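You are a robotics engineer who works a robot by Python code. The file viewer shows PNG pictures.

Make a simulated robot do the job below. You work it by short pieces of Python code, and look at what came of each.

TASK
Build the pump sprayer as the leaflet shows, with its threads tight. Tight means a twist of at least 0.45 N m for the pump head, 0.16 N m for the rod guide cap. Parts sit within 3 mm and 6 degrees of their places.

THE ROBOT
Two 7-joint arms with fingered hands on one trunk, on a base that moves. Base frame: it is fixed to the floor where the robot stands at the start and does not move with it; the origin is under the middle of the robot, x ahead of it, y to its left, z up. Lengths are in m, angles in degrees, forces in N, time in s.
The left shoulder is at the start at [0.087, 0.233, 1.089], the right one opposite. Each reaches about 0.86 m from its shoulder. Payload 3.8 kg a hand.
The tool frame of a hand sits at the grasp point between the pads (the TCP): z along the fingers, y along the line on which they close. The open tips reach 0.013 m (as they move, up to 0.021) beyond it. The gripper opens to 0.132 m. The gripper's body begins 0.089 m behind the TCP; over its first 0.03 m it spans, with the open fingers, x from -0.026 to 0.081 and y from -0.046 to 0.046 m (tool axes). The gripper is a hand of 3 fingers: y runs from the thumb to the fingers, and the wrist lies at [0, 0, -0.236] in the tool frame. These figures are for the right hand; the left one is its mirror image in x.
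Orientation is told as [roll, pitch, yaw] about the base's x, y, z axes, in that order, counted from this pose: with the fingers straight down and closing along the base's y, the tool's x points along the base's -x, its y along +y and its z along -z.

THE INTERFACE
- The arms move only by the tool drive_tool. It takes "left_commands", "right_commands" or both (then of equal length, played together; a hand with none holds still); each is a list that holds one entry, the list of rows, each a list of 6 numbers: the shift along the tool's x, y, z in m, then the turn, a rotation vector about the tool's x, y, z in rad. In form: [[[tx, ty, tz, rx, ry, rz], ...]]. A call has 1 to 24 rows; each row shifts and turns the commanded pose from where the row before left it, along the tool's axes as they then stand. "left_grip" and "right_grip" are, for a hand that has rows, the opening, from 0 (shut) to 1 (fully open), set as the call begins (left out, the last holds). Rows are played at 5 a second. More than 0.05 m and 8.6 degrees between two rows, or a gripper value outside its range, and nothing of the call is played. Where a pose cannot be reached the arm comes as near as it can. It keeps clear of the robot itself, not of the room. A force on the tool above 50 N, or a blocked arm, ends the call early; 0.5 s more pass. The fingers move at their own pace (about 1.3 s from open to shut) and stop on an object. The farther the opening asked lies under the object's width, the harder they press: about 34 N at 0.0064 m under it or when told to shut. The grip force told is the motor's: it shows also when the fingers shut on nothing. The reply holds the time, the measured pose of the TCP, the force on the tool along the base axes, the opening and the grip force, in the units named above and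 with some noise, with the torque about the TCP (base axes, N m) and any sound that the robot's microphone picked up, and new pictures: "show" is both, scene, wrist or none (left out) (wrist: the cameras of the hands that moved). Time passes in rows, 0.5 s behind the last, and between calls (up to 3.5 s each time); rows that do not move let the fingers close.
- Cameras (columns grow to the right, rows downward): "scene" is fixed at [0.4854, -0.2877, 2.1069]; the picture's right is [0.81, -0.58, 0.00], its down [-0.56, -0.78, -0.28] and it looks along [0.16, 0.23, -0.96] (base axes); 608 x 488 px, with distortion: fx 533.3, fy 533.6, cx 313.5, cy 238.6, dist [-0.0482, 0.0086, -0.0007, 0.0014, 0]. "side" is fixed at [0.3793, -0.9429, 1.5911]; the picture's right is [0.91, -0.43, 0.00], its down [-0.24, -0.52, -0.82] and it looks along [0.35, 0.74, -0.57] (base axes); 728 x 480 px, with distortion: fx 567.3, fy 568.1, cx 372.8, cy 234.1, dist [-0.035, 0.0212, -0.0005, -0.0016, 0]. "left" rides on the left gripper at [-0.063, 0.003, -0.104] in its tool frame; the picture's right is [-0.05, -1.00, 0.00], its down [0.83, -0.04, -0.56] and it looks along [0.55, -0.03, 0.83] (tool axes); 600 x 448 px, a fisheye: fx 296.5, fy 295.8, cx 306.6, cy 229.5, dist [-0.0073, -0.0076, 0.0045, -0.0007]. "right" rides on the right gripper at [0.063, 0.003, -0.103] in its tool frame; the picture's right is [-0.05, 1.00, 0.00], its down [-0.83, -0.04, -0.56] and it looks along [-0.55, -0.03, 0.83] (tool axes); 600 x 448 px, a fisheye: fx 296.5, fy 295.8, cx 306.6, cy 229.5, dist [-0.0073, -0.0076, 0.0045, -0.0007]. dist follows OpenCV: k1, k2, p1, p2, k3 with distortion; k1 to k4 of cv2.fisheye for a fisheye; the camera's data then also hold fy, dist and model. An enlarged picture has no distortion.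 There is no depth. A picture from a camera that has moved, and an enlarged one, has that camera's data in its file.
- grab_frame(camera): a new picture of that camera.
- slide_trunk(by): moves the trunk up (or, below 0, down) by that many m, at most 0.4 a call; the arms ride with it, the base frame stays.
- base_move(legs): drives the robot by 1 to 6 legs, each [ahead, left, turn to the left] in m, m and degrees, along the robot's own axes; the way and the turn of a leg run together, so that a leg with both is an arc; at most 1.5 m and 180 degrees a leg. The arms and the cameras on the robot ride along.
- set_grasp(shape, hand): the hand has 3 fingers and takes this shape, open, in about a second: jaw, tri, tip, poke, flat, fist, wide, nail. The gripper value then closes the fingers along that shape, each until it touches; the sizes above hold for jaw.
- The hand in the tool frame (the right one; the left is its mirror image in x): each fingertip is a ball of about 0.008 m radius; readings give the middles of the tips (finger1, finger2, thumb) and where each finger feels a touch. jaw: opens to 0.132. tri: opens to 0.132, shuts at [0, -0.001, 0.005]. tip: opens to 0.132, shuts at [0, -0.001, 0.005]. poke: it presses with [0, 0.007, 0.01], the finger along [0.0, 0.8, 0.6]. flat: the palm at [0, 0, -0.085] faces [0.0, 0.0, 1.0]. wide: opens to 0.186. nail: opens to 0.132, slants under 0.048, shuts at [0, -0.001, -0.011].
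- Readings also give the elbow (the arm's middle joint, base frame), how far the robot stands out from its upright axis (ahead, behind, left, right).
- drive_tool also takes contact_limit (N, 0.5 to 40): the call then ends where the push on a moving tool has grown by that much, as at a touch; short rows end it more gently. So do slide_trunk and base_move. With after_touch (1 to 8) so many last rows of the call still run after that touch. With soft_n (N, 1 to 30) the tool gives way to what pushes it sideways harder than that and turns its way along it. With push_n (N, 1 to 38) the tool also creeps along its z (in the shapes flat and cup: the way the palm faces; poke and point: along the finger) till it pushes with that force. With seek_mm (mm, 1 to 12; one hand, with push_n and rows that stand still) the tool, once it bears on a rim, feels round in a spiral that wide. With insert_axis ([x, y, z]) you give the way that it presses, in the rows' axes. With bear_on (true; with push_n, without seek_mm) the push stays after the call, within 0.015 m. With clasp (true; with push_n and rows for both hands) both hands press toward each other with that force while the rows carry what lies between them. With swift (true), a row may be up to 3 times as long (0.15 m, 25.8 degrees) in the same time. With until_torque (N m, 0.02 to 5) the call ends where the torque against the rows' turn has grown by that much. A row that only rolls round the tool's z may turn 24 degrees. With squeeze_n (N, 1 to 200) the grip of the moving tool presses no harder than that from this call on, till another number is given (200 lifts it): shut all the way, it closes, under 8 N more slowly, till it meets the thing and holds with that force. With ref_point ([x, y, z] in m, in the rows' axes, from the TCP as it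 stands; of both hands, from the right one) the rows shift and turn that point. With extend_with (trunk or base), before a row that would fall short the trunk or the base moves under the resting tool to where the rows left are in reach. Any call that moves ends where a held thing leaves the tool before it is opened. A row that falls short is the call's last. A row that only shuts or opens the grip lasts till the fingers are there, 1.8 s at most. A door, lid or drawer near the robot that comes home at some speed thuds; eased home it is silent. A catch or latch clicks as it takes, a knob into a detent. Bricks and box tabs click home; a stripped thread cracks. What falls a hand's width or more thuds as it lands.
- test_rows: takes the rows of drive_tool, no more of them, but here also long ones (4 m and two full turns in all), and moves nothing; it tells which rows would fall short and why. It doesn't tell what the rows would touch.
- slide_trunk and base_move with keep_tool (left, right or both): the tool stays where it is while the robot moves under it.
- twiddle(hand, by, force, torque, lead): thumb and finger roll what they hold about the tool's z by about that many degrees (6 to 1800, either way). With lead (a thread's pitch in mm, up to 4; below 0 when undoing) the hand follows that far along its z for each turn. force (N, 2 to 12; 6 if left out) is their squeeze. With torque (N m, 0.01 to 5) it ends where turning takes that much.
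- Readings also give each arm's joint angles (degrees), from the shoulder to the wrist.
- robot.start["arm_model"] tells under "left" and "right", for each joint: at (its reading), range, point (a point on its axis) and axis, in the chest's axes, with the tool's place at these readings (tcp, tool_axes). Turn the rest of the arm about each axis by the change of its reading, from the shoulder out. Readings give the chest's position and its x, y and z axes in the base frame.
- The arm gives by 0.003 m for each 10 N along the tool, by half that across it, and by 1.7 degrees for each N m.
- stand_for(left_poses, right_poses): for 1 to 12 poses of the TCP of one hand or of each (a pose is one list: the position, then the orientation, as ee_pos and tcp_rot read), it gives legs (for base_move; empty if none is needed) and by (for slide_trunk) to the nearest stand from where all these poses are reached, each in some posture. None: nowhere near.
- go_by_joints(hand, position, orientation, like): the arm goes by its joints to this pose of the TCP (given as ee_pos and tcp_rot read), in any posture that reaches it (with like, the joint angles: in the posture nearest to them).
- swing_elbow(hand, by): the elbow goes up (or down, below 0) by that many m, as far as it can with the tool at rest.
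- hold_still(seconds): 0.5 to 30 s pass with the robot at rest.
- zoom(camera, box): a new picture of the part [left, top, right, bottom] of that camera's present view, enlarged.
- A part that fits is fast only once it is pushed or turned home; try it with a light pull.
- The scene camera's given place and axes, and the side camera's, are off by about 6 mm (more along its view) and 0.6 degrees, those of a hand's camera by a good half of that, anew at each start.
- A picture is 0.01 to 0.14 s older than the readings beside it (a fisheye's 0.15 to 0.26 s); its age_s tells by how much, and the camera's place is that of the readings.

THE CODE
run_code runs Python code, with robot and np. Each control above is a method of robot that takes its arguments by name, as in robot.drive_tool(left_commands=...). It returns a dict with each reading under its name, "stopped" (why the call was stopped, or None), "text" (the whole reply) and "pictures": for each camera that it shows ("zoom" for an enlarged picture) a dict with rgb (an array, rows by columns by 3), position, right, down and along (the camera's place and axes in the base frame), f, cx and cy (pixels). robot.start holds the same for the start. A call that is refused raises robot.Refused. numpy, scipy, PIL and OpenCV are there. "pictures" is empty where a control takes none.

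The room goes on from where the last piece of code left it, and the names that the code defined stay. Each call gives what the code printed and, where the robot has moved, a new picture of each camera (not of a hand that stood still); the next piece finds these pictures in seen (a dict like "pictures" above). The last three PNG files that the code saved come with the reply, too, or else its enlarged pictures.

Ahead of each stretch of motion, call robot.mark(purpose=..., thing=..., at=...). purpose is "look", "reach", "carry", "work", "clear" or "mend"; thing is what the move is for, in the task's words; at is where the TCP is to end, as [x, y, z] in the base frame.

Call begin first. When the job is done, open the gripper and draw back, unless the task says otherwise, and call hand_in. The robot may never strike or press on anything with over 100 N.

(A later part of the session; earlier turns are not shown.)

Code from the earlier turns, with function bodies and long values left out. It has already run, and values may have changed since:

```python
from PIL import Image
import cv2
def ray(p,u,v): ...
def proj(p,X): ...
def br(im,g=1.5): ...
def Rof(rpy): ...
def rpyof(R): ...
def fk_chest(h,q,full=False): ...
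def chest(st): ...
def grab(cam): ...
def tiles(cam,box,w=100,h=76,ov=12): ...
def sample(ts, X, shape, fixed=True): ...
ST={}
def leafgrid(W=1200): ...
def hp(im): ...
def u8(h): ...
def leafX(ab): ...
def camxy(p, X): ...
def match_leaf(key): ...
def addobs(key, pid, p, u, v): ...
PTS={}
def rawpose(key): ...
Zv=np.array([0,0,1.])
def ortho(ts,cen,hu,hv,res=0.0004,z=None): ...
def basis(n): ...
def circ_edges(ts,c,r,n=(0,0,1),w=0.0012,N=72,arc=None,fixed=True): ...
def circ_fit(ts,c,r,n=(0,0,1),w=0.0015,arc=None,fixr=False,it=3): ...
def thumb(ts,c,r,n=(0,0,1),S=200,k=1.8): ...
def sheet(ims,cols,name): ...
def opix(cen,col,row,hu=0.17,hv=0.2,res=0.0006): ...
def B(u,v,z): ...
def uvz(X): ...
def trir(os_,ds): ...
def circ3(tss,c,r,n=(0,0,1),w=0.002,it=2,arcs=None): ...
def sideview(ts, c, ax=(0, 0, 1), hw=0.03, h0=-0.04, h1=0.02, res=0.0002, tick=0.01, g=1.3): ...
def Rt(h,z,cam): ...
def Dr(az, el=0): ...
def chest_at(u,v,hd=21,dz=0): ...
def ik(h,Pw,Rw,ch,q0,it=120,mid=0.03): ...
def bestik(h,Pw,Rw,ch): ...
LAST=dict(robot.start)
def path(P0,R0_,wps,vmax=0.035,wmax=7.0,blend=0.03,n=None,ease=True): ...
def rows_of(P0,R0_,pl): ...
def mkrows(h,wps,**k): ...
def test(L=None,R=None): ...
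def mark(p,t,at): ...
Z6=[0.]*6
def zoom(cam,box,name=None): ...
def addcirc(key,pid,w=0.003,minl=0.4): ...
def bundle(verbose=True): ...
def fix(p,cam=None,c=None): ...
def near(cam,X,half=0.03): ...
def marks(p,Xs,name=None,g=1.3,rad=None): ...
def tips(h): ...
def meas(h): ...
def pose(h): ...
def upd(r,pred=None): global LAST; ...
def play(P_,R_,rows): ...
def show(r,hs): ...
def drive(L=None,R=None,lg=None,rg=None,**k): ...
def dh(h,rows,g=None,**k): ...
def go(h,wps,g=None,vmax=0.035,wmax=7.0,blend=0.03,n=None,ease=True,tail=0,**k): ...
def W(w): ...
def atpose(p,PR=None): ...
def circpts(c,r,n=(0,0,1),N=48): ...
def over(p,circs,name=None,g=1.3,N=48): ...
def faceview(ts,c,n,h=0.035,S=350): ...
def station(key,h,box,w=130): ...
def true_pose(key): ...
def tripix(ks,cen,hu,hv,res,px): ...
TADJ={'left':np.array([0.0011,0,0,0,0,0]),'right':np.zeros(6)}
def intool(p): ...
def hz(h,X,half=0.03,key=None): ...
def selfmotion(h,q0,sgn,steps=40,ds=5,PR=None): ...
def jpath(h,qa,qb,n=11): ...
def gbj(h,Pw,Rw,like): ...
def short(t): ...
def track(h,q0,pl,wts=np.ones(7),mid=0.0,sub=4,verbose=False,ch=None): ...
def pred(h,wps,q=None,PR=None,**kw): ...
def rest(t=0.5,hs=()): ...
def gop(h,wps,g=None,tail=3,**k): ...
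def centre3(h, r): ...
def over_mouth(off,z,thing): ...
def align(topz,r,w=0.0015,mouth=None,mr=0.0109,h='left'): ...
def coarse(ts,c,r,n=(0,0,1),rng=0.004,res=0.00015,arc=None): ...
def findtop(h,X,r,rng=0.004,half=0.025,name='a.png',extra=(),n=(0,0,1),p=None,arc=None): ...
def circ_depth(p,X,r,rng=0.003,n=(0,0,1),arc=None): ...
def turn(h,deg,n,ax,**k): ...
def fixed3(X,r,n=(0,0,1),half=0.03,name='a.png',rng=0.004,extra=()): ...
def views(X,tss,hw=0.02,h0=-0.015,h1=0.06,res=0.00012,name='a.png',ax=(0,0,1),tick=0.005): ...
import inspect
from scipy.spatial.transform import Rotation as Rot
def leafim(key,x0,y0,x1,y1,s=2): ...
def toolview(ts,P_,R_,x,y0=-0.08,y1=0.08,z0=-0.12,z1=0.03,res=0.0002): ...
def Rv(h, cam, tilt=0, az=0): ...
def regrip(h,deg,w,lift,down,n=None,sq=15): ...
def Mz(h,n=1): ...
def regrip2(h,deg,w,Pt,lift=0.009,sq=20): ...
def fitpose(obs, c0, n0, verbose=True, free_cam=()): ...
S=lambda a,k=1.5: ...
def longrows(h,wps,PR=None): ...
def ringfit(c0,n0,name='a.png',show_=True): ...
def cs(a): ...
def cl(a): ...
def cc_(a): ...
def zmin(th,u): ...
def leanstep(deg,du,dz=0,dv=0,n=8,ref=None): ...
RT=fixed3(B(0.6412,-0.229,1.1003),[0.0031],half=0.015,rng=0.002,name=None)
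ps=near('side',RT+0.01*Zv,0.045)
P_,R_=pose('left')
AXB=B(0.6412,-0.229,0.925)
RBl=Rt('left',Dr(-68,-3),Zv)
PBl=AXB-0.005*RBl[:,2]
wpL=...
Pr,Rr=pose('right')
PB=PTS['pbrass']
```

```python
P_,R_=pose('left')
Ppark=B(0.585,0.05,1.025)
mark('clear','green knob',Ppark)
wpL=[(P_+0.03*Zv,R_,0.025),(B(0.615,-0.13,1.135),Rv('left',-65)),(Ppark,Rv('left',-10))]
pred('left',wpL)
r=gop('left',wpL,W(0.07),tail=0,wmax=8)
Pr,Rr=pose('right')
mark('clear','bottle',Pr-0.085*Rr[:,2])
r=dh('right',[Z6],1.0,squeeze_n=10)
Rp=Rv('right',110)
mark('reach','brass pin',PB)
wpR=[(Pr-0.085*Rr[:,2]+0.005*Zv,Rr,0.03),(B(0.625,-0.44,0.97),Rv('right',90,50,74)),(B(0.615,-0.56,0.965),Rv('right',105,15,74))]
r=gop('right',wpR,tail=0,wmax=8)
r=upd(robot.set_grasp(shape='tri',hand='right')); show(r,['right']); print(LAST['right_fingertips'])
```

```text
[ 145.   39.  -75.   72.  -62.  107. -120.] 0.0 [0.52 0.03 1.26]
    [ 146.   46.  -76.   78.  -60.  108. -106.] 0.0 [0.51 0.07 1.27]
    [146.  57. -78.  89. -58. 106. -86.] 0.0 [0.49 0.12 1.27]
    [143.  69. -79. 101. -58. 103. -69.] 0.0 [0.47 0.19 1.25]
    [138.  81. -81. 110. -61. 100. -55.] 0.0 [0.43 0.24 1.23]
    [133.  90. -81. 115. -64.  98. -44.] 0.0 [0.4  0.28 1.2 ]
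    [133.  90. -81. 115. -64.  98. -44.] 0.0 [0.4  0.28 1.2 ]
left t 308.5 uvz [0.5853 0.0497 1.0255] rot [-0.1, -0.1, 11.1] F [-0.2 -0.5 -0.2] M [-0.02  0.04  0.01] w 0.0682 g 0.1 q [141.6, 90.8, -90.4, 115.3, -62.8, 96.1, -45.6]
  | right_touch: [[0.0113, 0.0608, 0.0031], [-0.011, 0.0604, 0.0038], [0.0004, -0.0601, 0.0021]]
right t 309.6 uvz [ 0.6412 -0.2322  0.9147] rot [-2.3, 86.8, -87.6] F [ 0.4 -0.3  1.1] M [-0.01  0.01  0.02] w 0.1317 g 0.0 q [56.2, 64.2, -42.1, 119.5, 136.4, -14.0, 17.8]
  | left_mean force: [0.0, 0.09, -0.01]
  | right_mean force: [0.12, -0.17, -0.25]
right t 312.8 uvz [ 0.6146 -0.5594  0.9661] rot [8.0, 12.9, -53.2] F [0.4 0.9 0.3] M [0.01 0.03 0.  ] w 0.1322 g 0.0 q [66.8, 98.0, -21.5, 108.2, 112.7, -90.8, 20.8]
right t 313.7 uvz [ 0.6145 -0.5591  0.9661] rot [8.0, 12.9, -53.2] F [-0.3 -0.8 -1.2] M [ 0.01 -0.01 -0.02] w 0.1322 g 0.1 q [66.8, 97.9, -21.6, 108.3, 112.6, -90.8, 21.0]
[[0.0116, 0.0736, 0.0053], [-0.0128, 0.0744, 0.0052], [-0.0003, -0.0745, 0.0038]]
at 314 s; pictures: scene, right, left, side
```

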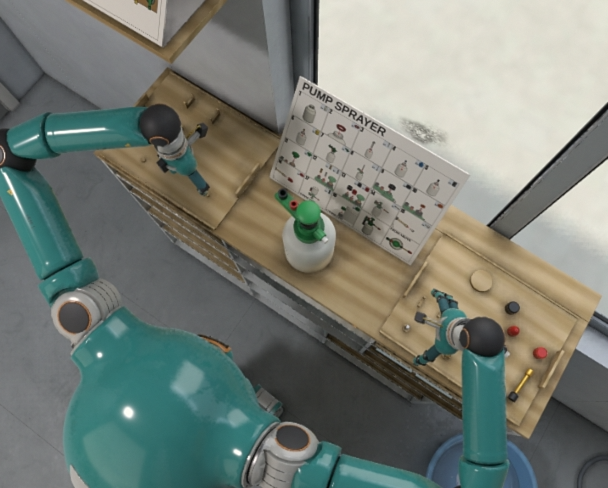

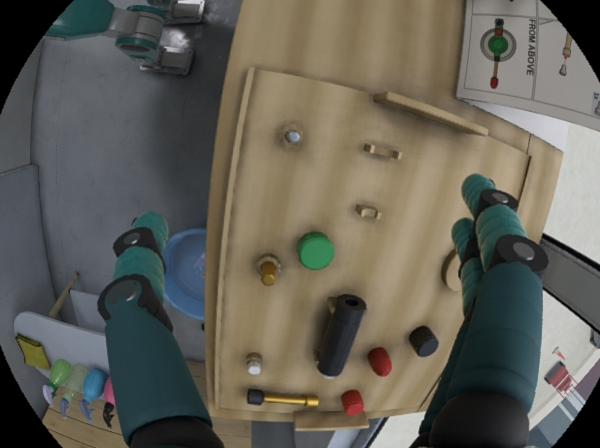

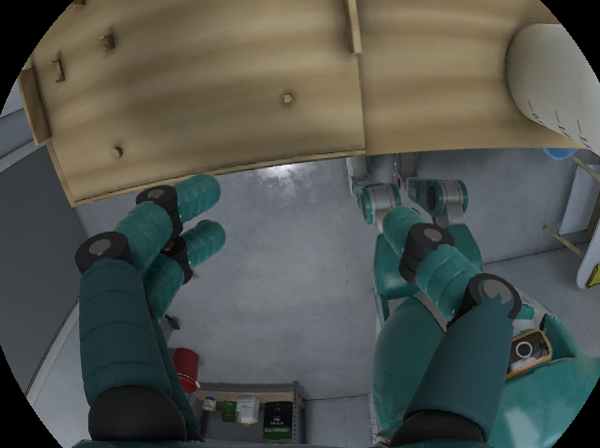

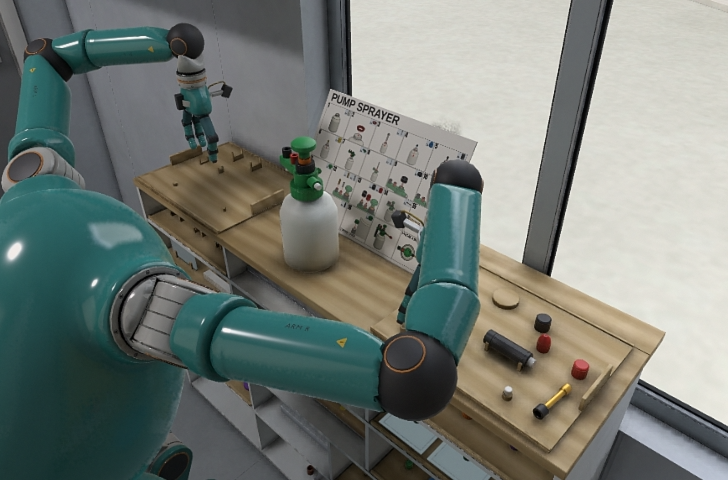

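```python
station('right7','right',[225,105,455,425],w=110)
ST['side2']=tiles('side',[270,130,340,205],w=60,h=40); ST['scene2']=tiles('scene',[268,182,340,250],w=50,h=40)
KT=B(0.6412,-0.229,1.0673)
SR=fixed3(KT+0.046*Dr(79)+0.002*Zv,[0.0081,0.0053],half=0.015,rng=0.005,name='b.png')
SB=fixed3(KT+0.0803*Dr(79)+0.002*Zv,[0.0096,0.0068],half=0.015,rng=0.005,name='c.png')
print(np.degrees(np.arctan2(*uvz(SB-SR)[[1,0]])),np.linalg.norm(SB-SR))
Rp=Rv('right',72)
r=gop('right',[(PB+0.028*Zv,Rp)],W(0.024),tail=3)
print(LAST['right_fingertips'])
c=findtop('right',PB,0.0046,half=0.02,extra=[(-0.001,0.0055)])
```

```text
fixed [ 0.6517 -0.1841  1.0693] [0.01, 0.01] [(np.float64(8.13), np.float64(0.74)), (np.float64(8.27), np.float64(0.82))]
fixed [ 0.6593 -0.1509  1.0693] [0.01, 0.01] [(np.float64(9.58), np.float64(0.79)), (np.float64(9.76), np.float64(0.75))]
77.2237211410493 0.03406020492061108
right t 316.2 uvz [ 0.6077 -0.6365  0.9029] rot [0.0, -0.3, -86.9] F [-0.2 -0.2  0. ] M [ 0.01  0.02 -0.01] w 0.0252 g 0.0 q [63.1, 99.1, -28.9, 107.1, 99.8, -92.9, 48.2]
  | left_mean force: [0.11, 0.09, -0.02]
  | right_mean force: [-0.24, 0.03, 0.06]
[[0.0121, 0.0195, 0.0051], [-0.0119, 0.0199, 0.0054], [0.0006, -0.0224, 0.0047]]
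fit [ 0.6074 -0.6373  0.8749] r 4.65 inl 0.75 shift [-0.5 -0.5  0. ] tool [-0.0007  0.      0.0279]
at 316 s; pictures: scene, right, side, b.png, c.png, a.png
```

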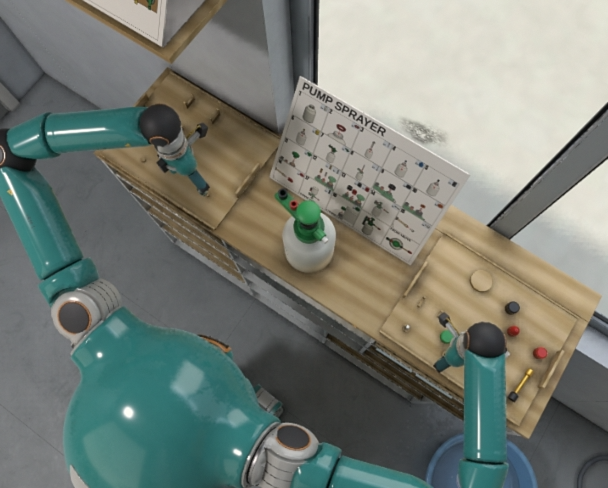

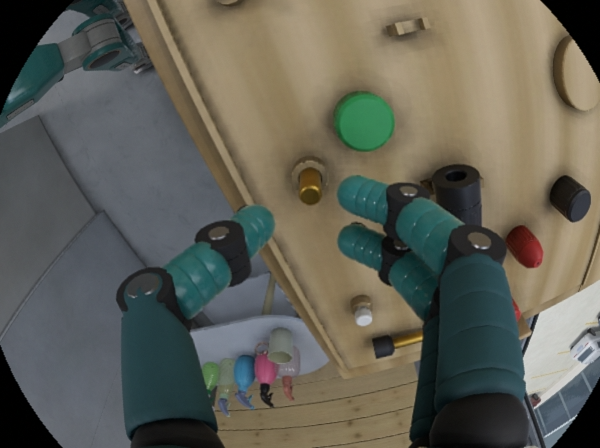

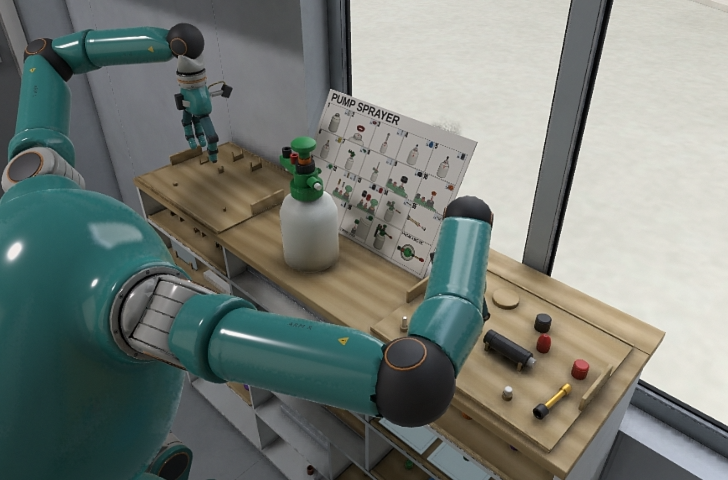

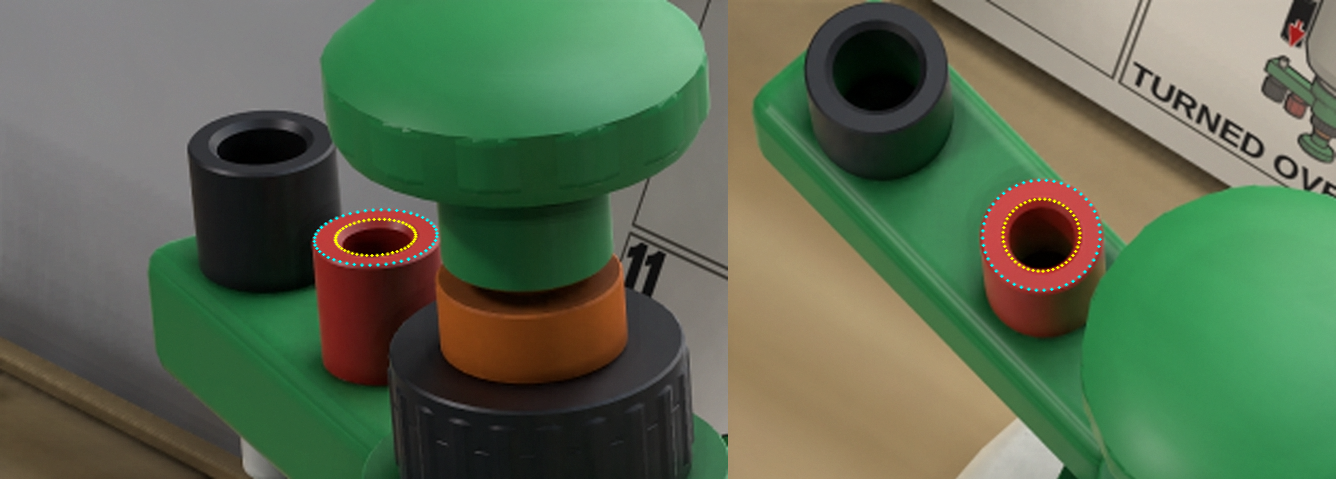

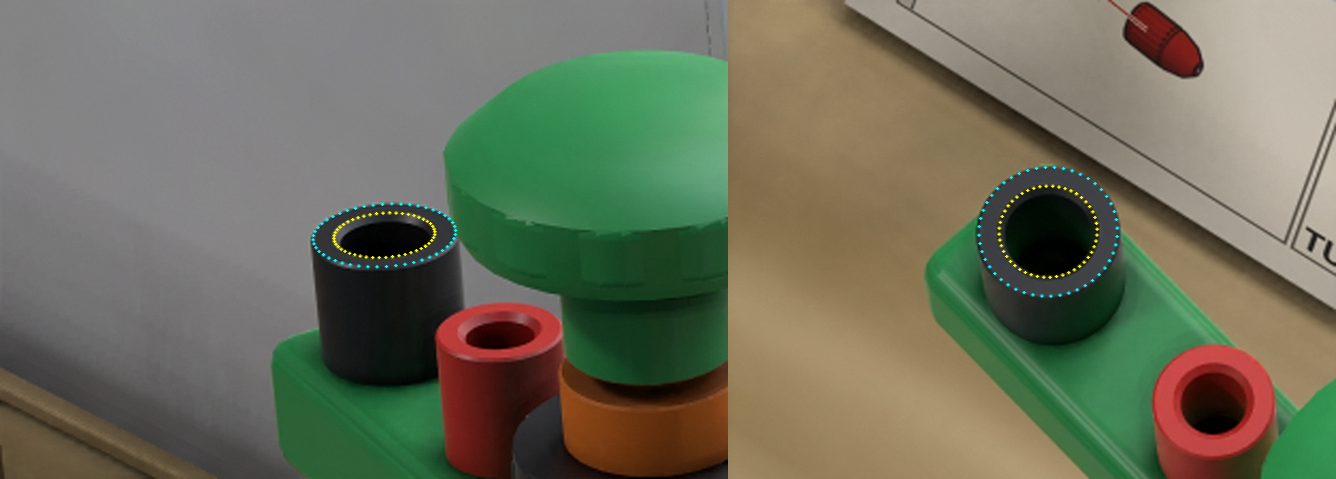

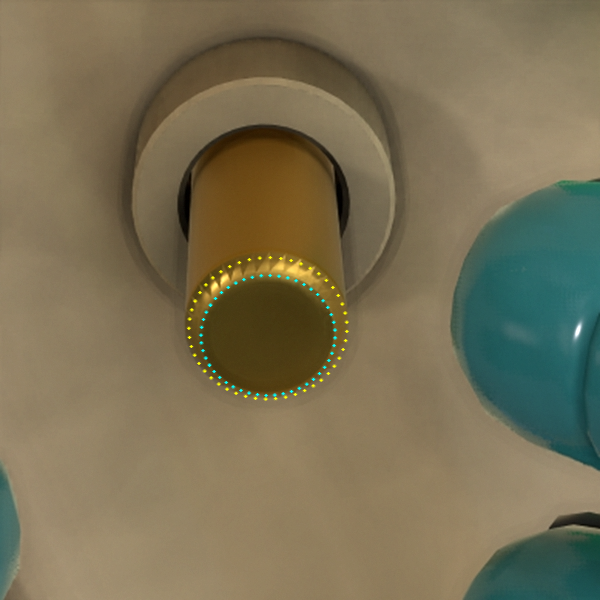

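```python
P_,R_=pose('right')
r=dh('right',[[0,0,-0.008,0,0,0]])
r=upd(robot.set_grasp(shape='tip',hand='right')); show(r,['right']); print(LAST['right_fingertips'])
r=dh('right',[[0,0,0.002,0,0,0]]*4+[Z6]*3,W(0.024)); print(LAST['right_fingertips'])
```

```text
right t 316.8 uvz [ 0.6071 -0.6369  0.9107] rot [0.0, -0.3, -86.9] F [ 0.1  0.1 -0.1] M [-0.01  0.    0.01] w 0.0248 g 0.1 q [63.9, 99.2, -28.4, 106.8, 100.3, -94.1, 48.1]
right t 317.7 uvz [ 0.607  -0.637   0.9106] rot [-0.1, -0.3, -86.9] F [-0.4 -0.6  0.5] M [-0.02 -0.02  0.  ] w 0.1302 g 0.0 q [63.8, 99.2, -28.4, 106.8, 100.3, -94.0, 48.1]
[[0.0116, 0.0716, 0.0067], [-0.0117, 0.0699, 0.0057], [0.0002, -0.0729, 0.005]]
right t 319.6 uvz [ 0.6079 -0.6361  0.9026] rot [-0.1, -0.3, -86.9] F [0.  0.9 0.5] M [-0.   -0.01  0.  ] w 0.0275 g 0.1 q [63.0, 99.0, -28.7, 107.0, 99.8, -93.0, 48.2]
  | left_mean force: [0.14, -0.13, 0.0]
  | right_mean force: [0.29, -0.17, 0.18]
[[0.0115, 0.0213, 0.0052], [-0.012, 0.0219, 0.0061], [0.0001, -0.0259, 0.0043]]
at 320 s; pictures: scene, side
```

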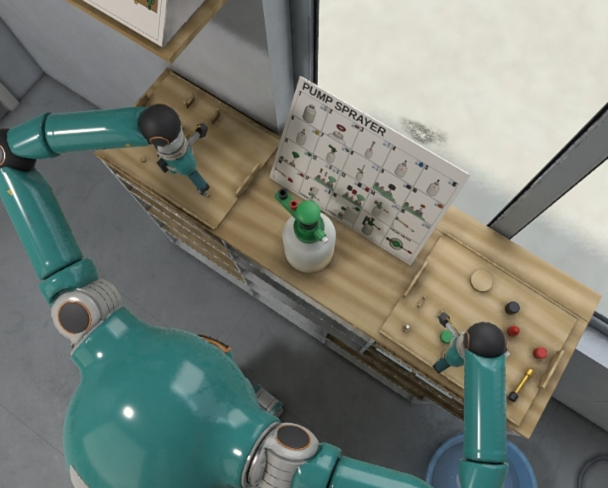

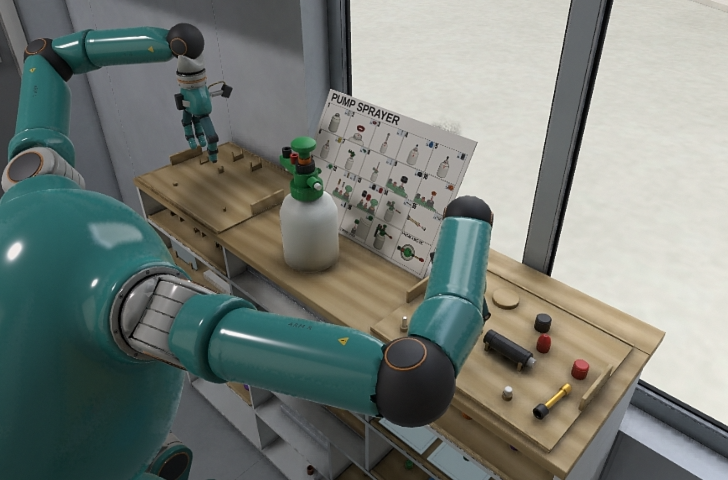

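```python
PS=PTS['psteel']
Rp=Rv('right',120)
Pt=PS+0.02*Zv-Rp@np.array([0.006,-0.0005,0])
mark('reach','steel pin',Pt-0.019*Zv)
r=gop('right',[(Pt,Rp)],W(0.018),tail=3)
print(LAST['right_fingertips'])
c=findtop('right',PS,0.0032,half=0.02,extra=[(-0.001,0.004)])
```

```text
right t 322.0 uvz [ 0.6124 -0.5322  0.8946] rot [0.0, 0.0, -39.1] F [-0.9 -0.1 -0.6] M [ 0.    0.01 -0.01] w 0.0176 g 0.1 q [75.0, 84.1, -32.8, 115.2, 94.4, -101.4, 20.2]
  | left_mean force: [-0.16, -0.19, -0.12]
  | right_mean force: [-0.25, 0.27, 0.0]
[[0.0121, 0.0176, 0.0051], [-0.0115, 0.0169, 0.005], [0.0001, -0.0183, 0.0036]]
fit [ 0.6091 -0.526   0.8748] r 3.17 inl 0.57 shift [0.  0.7 0. ] tool [0.007  0.0002 0.0198]
at 322 s; pictures: scene, right, side, a.png
```

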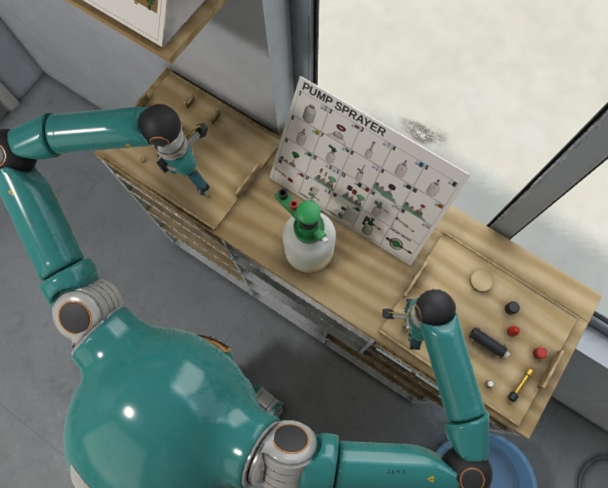

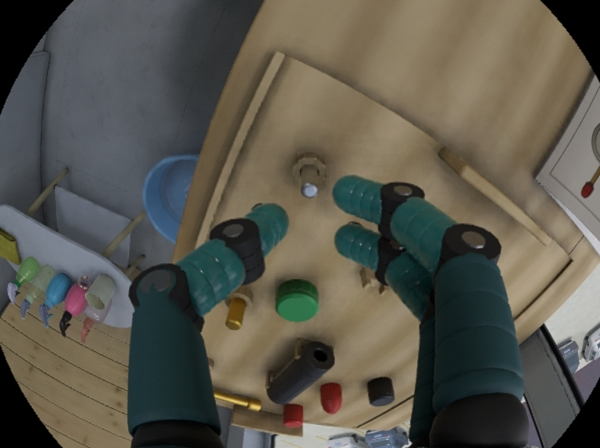

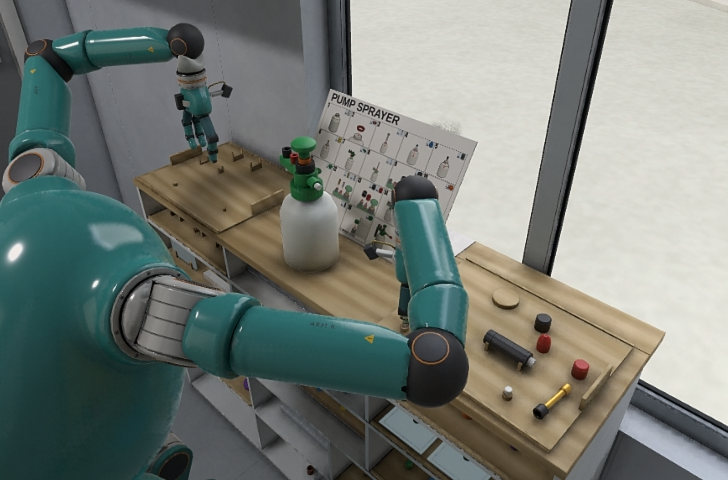

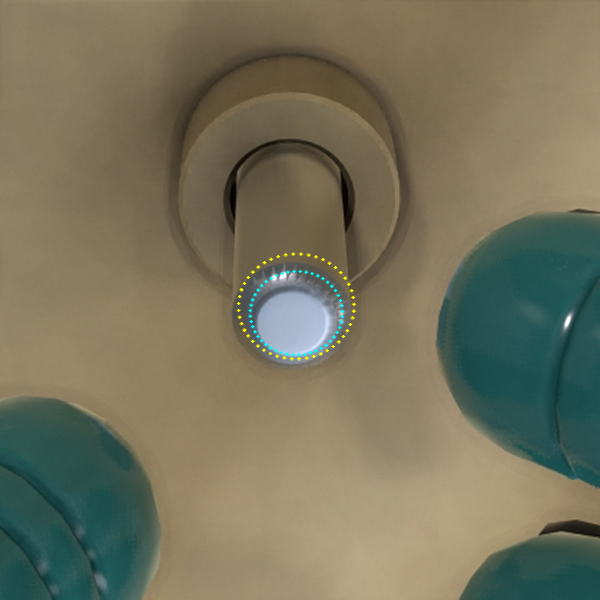

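```python
P_,R_=pose('right')
p=hz('right',P_,0.03); f=fix(p)
im=br(p['rgb'],1.3).copy()
for t in LAST['right_fingertips']:
    X=P_+R_@np.array(t); nn=f['position']-X
    for q in proj(f,circpts(X,0.0085,nn/np.linalg.norm(nn),N=48)): cv2.circle(im,(int(q[0]),int(q[1])),1,(255,255,0),-1)
Image.fromarray(im).save('b.png')
Pg=P_+R_@np.array([0.0003,0.0004,0.0208])
r=go('right',[(Pg,R_,0.006)],W(0.012),contact_limit=3)
r=dh('right',[Z6]*3,0,squeeze_n=7)
print(LAST['right_fingertips'])
P_,R_=pose('right')
p=hz('right',P_+R_@np.array([0.006,0,0.008]),0.025); Image.fromarray(br(p['rgb'],1.3)).save('a.png')
```

```text
right t 323.5 uvz [ 0.6125 -0.5321  0.874 ] rot [0.0, 0.0, -39.1] F [-0.5 -0.2 -0.2] M [-0.02 -0.02 -0.01] w 0.0121 g 0.0 q [72.6, 83.7, -33.6, 115.6, 92.3, -99.1, 20.0]
right t 324.8 uvz [ 0.6125 -0.5323  0.8741] rot [0.0, 0.0, -39.1] F [ 0.8 -0.5 -0.2] M [ 0.03 -0.02  0.01] w 0.0005 g 7.0 q [72.6, 83.7, -33.6, 115.6, 92.3, -99.1, 20.0]
  | left_mean force: [-0.1, -0.03, 0.17]
  | right_mean force: [-0.18, -0.05, 0.31]
  | right_touch: [[0.0097, 0.0049, 0.0046], -, [0.0044, -0.0017, 0.0043]]
[[0.0118, 0.0101, 0.0056], [-0.0119, 0.004, 0.0047], [-0.0004, -0.0066, 0.0036]]
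at 325 s; pictures: scene, right, side, b.png, a.png
```

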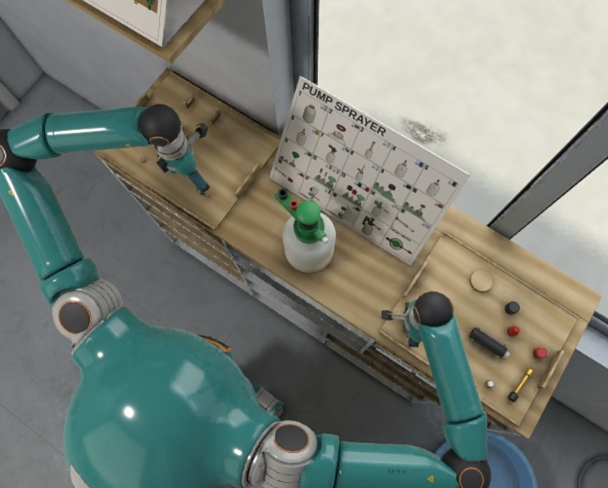

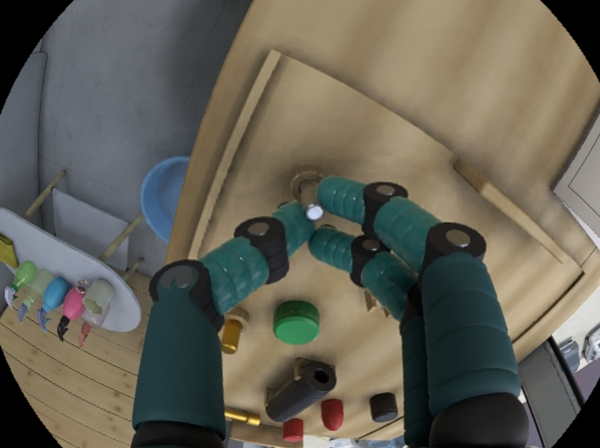

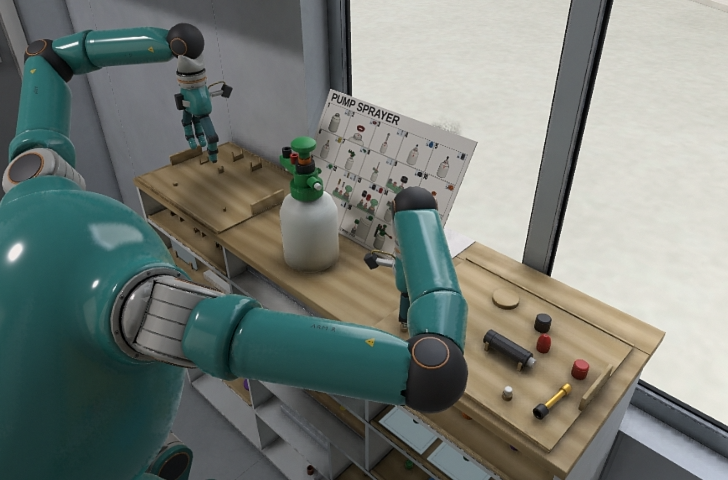

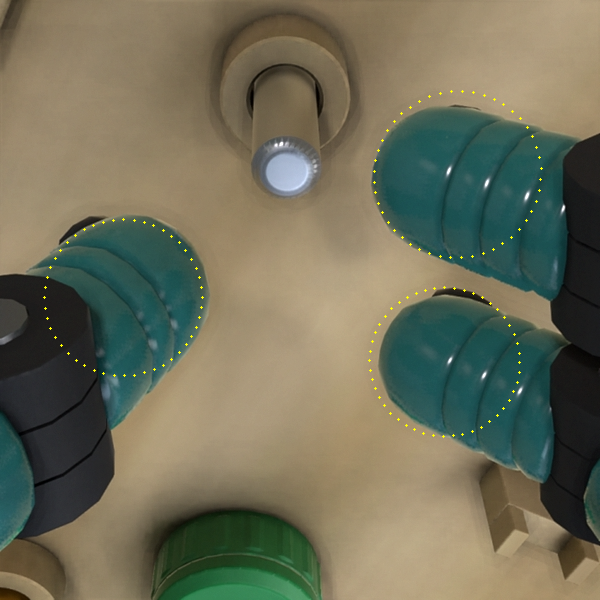

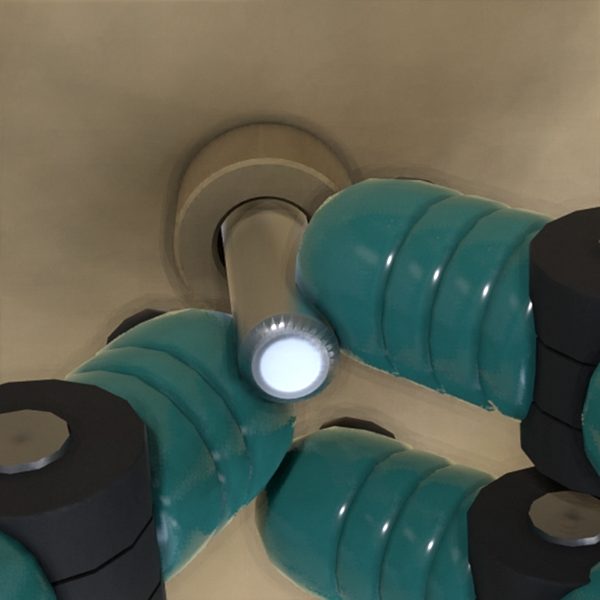

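```python
P_,R_=pose('right')
mark('carry','steel pin',SR+0.013*Zv)
r=dh('right',[Z6]+[[0,0,-0.004,0,0,0]]*3+[[0,0,-0.01,0,0,0]]*2+[Z6]*3,0,squeeze_n=14)
print(LAST['right_fingertips'])
P_,R_=pose('right')
p=hz('right',P_+R_@np.array([0.006,0,0.012]),0.022); Image.fromarray(br(p['rgb'],1.3)).resize((1200,1200),Image.BICUBIC).save('a.png')
```

```text
right t 326.7 uvz [ 0.6127 -0.5322  0.906 ] rot [0.0, 0.0, -39.1] F [0.1 0.4 0.4] M [-0.01 -0.01  0.  ] w 0.0002 g 13.6 q [76.2, 84.1, -32.1, 114.7, 95.4, -102.9, 20.4]
  | left_mean force: [-0.14, 0.23, 0.02]
  | right_mean force: [-0.34, -0.14, 0.1]
  | right_touch: [[0.0095, 0.0048, 0.0048], -, [0.0024, -0.001, 0.0039]]
[[0.0118, 0.0101, 0.0056], [-0.0116, 0.0019, 0.003], [-0.0006, -0.0066, 0.0035]]
at 327 s; pictures: scene, right, side, a.png
```

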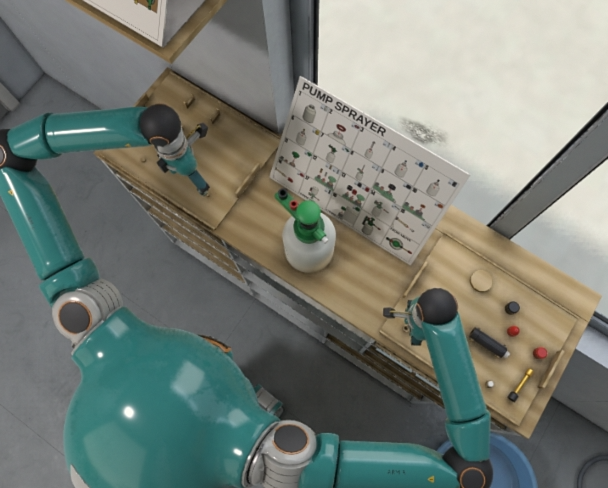

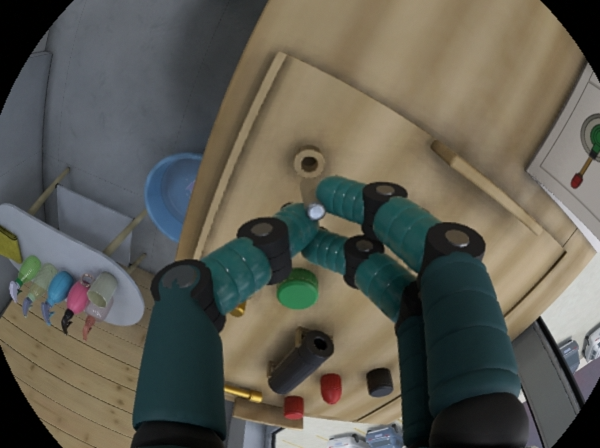

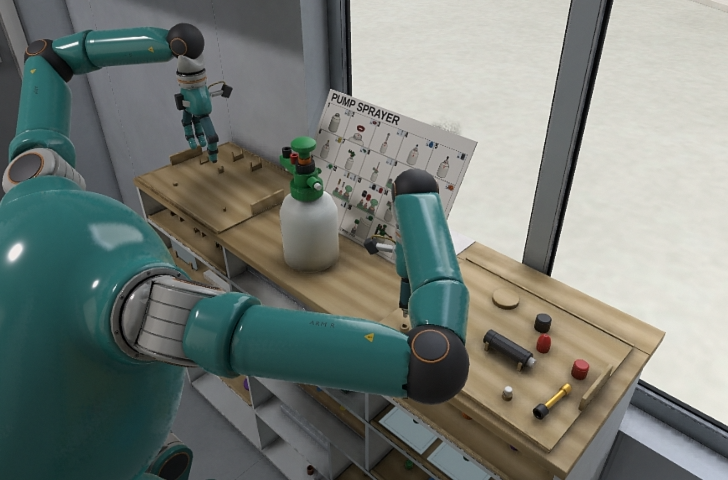

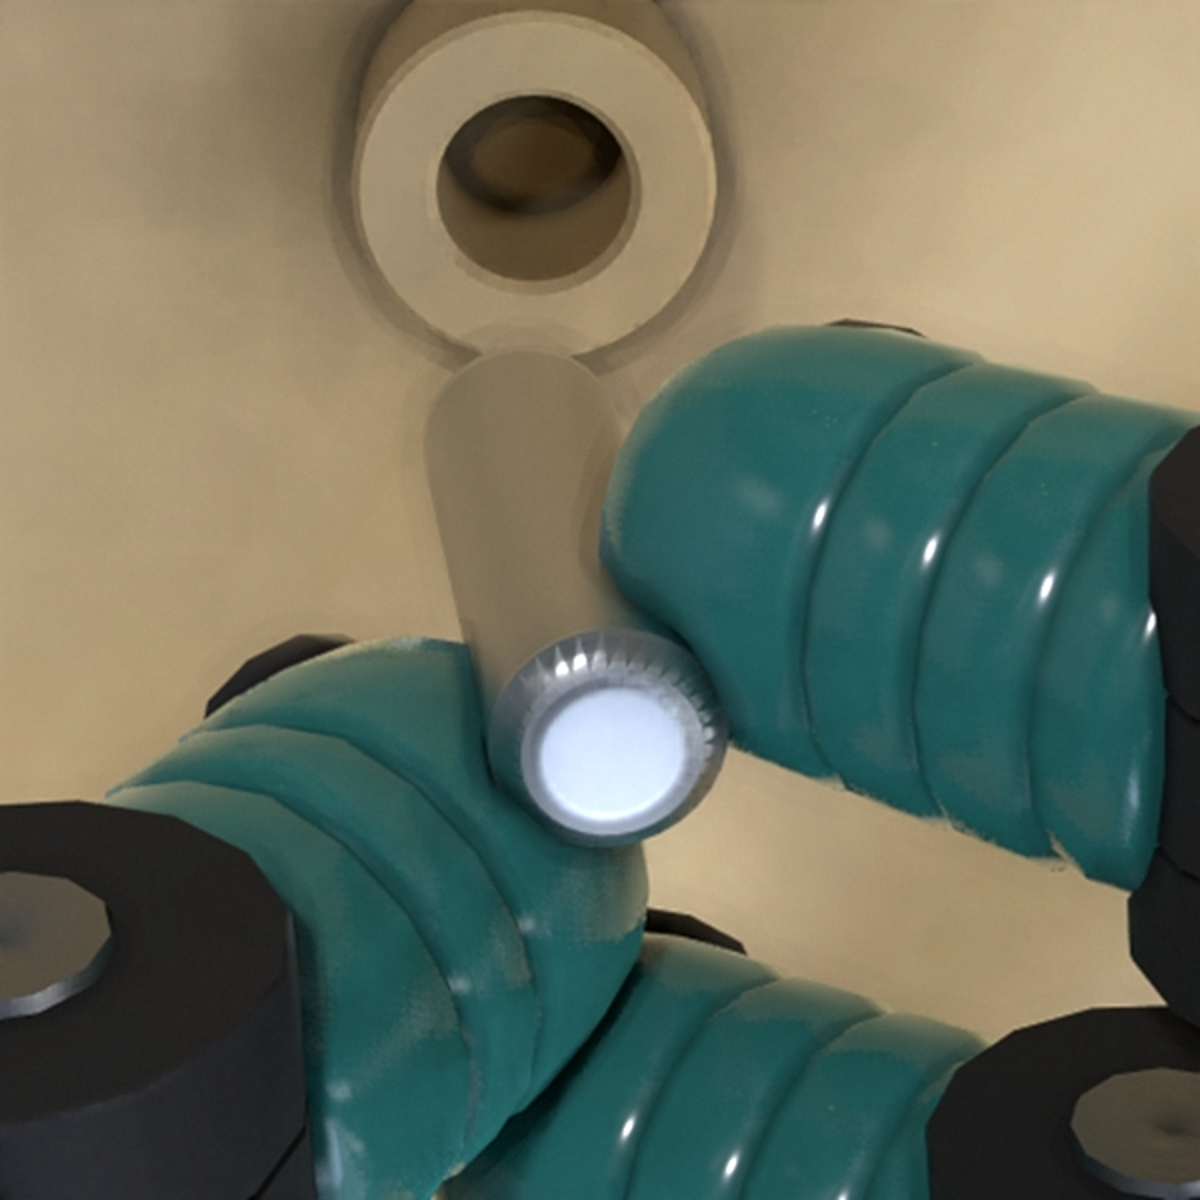

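```python
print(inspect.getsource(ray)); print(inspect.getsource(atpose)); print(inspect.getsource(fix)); print(TADJ)
def tray_(p,px,h='right'):
    P_,R_=pose(h); f=fix(p); d=ray(f,px); d=np.array(d).reshape(-1)[-3:]
    return R_.T@(f['position']-P_),R_.T@d/np.linalg.norm(d)
def pinpose(p,top,bot,zt,L,h='right'):
    o,d1=tray_(p,top,h); o,d2=tray_(p,bot,h)
    A=o+d1*(zt-o[2])/d1[2]; b=d2@(A-o); t=b+np.sqrt(b*b-(A-o)@(A-o)+L*L); Bt=o+d2*t
    f=fix(p)['f']; print('top',A.round(4),'px/mm',f/np.linalg.norm(A-o)/1e3,'bot',Bt.round(4),'px/mm',f/t/1e3,'tilt',np.degrees((Bt-A)[:2]/L).round(1))
    return A,Bt
for zt in (-0.001,0.0002,0.0015): A,Bt=pinpose(p,(304,369),(260.5,220),zt,0.0276)
```

```text
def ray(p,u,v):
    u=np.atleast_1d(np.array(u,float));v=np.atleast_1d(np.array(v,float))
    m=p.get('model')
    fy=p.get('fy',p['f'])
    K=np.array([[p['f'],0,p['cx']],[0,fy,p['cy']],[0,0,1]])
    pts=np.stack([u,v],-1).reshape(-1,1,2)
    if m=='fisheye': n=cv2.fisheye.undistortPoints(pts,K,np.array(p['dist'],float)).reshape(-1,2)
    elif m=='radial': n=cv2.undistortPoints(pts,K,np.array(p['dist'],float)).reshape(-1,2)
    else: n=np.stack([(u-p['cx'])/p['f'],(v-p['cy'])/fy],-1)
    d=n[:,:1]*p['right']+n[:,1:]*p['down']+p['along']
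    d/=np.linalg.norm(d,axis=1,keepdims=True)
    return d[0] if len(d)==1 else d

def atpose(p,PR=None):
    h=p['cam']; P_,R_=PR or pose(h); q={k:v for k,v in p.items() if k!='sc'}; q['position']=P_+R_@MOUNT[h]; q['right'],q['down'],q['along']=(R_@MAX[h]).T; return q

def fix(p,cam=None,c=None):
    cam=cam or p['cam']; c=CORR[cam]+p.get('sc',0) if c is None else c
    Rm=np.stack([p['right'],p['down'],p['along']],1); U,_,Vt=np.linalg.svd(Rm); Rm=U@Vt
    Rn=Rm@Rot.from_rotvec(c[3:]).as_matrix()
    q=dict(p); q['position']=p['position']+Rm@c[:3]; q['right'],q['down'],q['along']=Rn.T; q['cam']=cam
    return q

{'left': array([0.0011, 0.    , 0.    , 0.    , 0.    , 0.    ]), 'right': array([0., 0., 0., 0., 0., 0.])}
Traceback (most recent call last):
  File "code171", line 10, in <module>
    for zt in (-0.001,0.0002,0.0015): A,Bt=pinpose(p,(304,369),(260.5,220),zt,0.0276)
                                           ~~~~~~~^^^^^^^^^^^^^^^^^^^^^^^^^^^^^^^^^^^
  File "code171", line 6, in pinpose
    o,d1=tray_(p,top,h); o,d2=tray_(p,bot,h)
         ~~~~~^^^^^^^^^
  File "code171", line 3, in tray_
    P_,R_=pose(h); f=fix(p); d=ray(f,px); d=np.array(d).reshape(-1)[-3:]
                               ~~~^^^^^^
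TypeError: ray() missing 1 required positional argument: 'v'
at 327 s; pictures: none, as the robot has not moved
```

```python
def tray_(p,px,h='right'):
    P_,R_=pose(h); f=fix(p); d=ray(f,*px)
    return R_.T@(f['position']-P_),R_.T@d
for zt in (-0.001,0.0002,0.0015): A,Bt=pinpose(p,(304,369),(260.5,220),zt,0.0276)
print('seen px/mm top',118/2/4,'bottom',98/2/4)
```

```text
top [ 0.0078  0.0021 -0.001 ] px/mm 14.656507387018618 bot [ 0.0062 -0.0009  0.0264] px/mm 12.030501538744113 tilt [-3.3 -6.1]
top [0.0071 0.0021 0.0002] px/mm 14.481489807201024 bot [ 0.0057 -0.0009  0.0276] px/mm 11.917213942207376 tilt [-3.  -6.2]
top [0.0063 0.0021 0.0015] px/mm 14.296544057113808 bot [ 0.005  -0.0009  0.0289] px/mm 11.796937719153128 tilt [-2.7 -6.2]
seen px/mm top 14.75 bottom 12.25
at 327 s; pictures: none, as the robot has not moved
```

```python
def Ralign(h,dtool,dworld,cam):
    # hand orientation that puts the tool-frame direction dtool along dworld, camera toward cam
    dtool=np.array(dtool,float)/np.linalg.norm(dtool); R0_=Rt(h,dworld,cam)
    q=Rot.align_vectors([[0,0,1]],[dtool])[0].as_matrix(); return R0_@q
A,Bt=pinpose(p,(304,369),(260.5,220),0.0002,0.0276)
dp=(Bt-A)/0.0276; TIP=Bt+0.0012*dp
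Rs=Ralign('right',dp,-Zv,Dr(222)); print(Rs@dp)
Pt=SR+0.005*Zv-Rs@TIP
wp=[(B(0.61,-0.45,1.02),Rv('right',160)),(B(0.595,-0.31,1.125),Rv('right',200)),(B(0.61,-0.2,1.135),Rs),(Pt+0.02*Zv,Rs),(Pt,Rs,0.015)]
pred('right',wp); print(len(mkrows('right',wp,wmax=8)))
r=gop('right',wp,wmax=8)
```

```text
top [0.0071 0.0021 0.0002] px/mm 14.481489807201024 bot [ 0.0057 -0.0009  0.0276] px/mm 11.917213942207376 tilt [-3.  -6.2]
[-0. -0. -1.]
    [  79.   84.  -33.  115.   96. -104.   18.] 0.0 [ 0.41 -0.73  1.08]
    [  93.   78.  -37.  113.  102. -111.    6.] 0.0 [ 0.45 -0.71  1.1 ]
    [ 110.   73.  -46.  109.  109. -114.   -7.] 0.0 [ 0.48 -0.67  1.14]
    [ 126.   64.  -56.  103.  115. -114.  -20.] 0.0 [ 0.51 -0.61  1.19]
    [ 135.   51.  -59.   90.  117. -115.  -36.] 0.0 [ 0.53 -0.54  1.22]
    [ 139.   35.  -62.   68.  115. -115.  -57.] 0.0 [ 0.54 -0.45  1.23]
    [ 137.   31.  -65.   60.  111. -113.  -64.] 0.0 [ 0.54 -0.43  1.22]
    [ 137.   31.  -65.   60.  111. -113.  -64.] 0.0 [ 0.54 -0.43  1.22]
18
right t 331.0 uvz [ 0.6576 -0.1813  1.1032] rot [6.4, 2.7, 63.1] F [ 0.4 -0.4 -0.4] M [0.04 0.03 0.01] w 0.0002 g 14.1 q [142.5, 33.1, -76.0, 60.8, 119.7, -106.8, -67.0]
  | left_mean force: [-0.13, 0.31, 0.02]
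  | right_mean force: [-0.01, -0.29, 0.01]
  | right_touch: [[0.009, 0.0036, 0.005], -, [0.0029, -0.0018, 0.0047]]
at 331 s; pictures: scene, right, side
```

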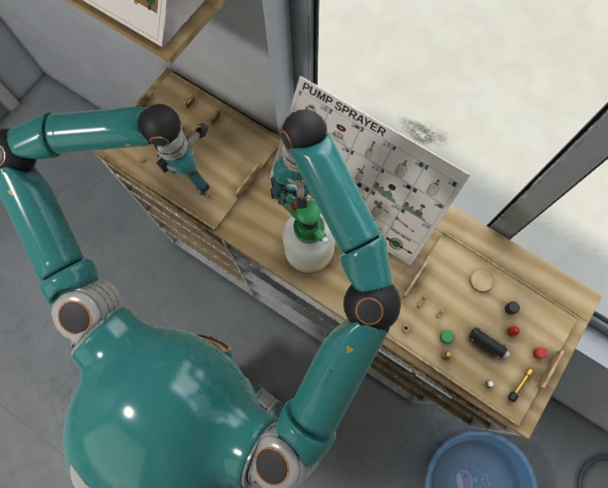

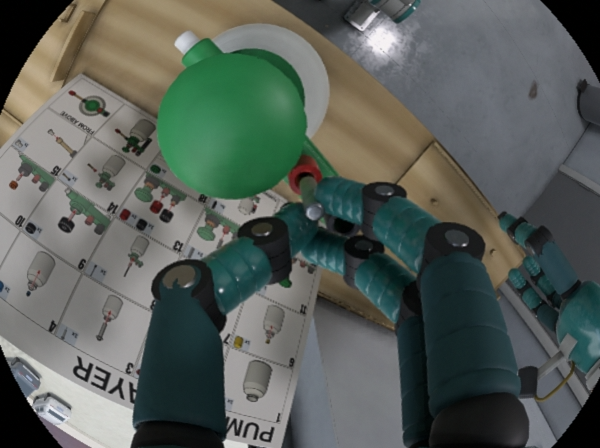

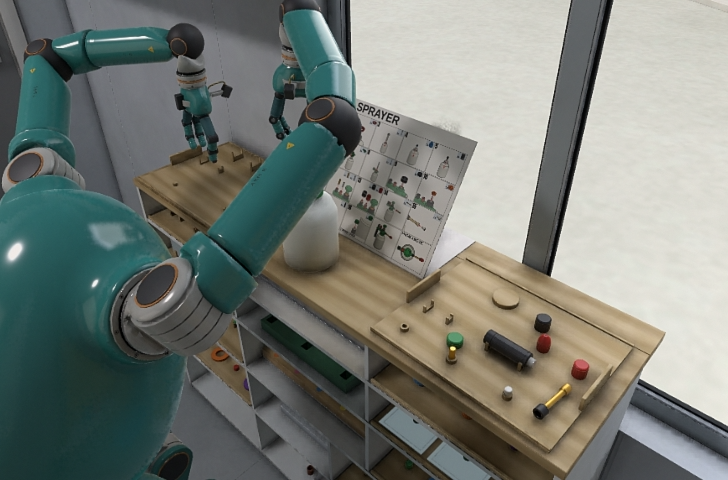

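```python
P_,R_=pose('right')
p=hz('right',SR+0.006*Zv,0.022)
c=coarse([p],SR,[0.0082,0.0053],rng=0.003); c,rf,inl=circ_fit([p],c,0.0082,w=0.0005,it=2)
print('socket',uvz(c).round(4),rf,inl,'shift',uvz(c-SR)*1e3)
Tw=P_+R_@TIP; print('tip',uvz(Tw).round(4),'tip-socket',(uvz(Tw-c)*1e3).round(1))
im=over(p,[(c,0.0082,Zv),(c,0.0053,Zv),(P_+R_@Bt,0.004,R_@dp),(P_+R_@A,0.004,R_@dp)])
Image.fromarray(im).resize((1200,1200),Image.BICUBIC).save('a.png')
pc=near('scene',SR,0.025); Image.fromarray(over(pc,[(SR,0.0082,Zv),(P_+R_@Bt,0.004,R_@dp)])).save('b.png')
```

```text
socket [ 0.6515 -0.1847  1.0693] 0.008220622173310228 0.6805555555555556 shift [-0.2077 -0.5521  0.    ]
tip [ 0.651  -0.1844  1.0748] tip-socket [-0.5  0.3  5.5]
at 331 s; pictures: a.png, b.png
```

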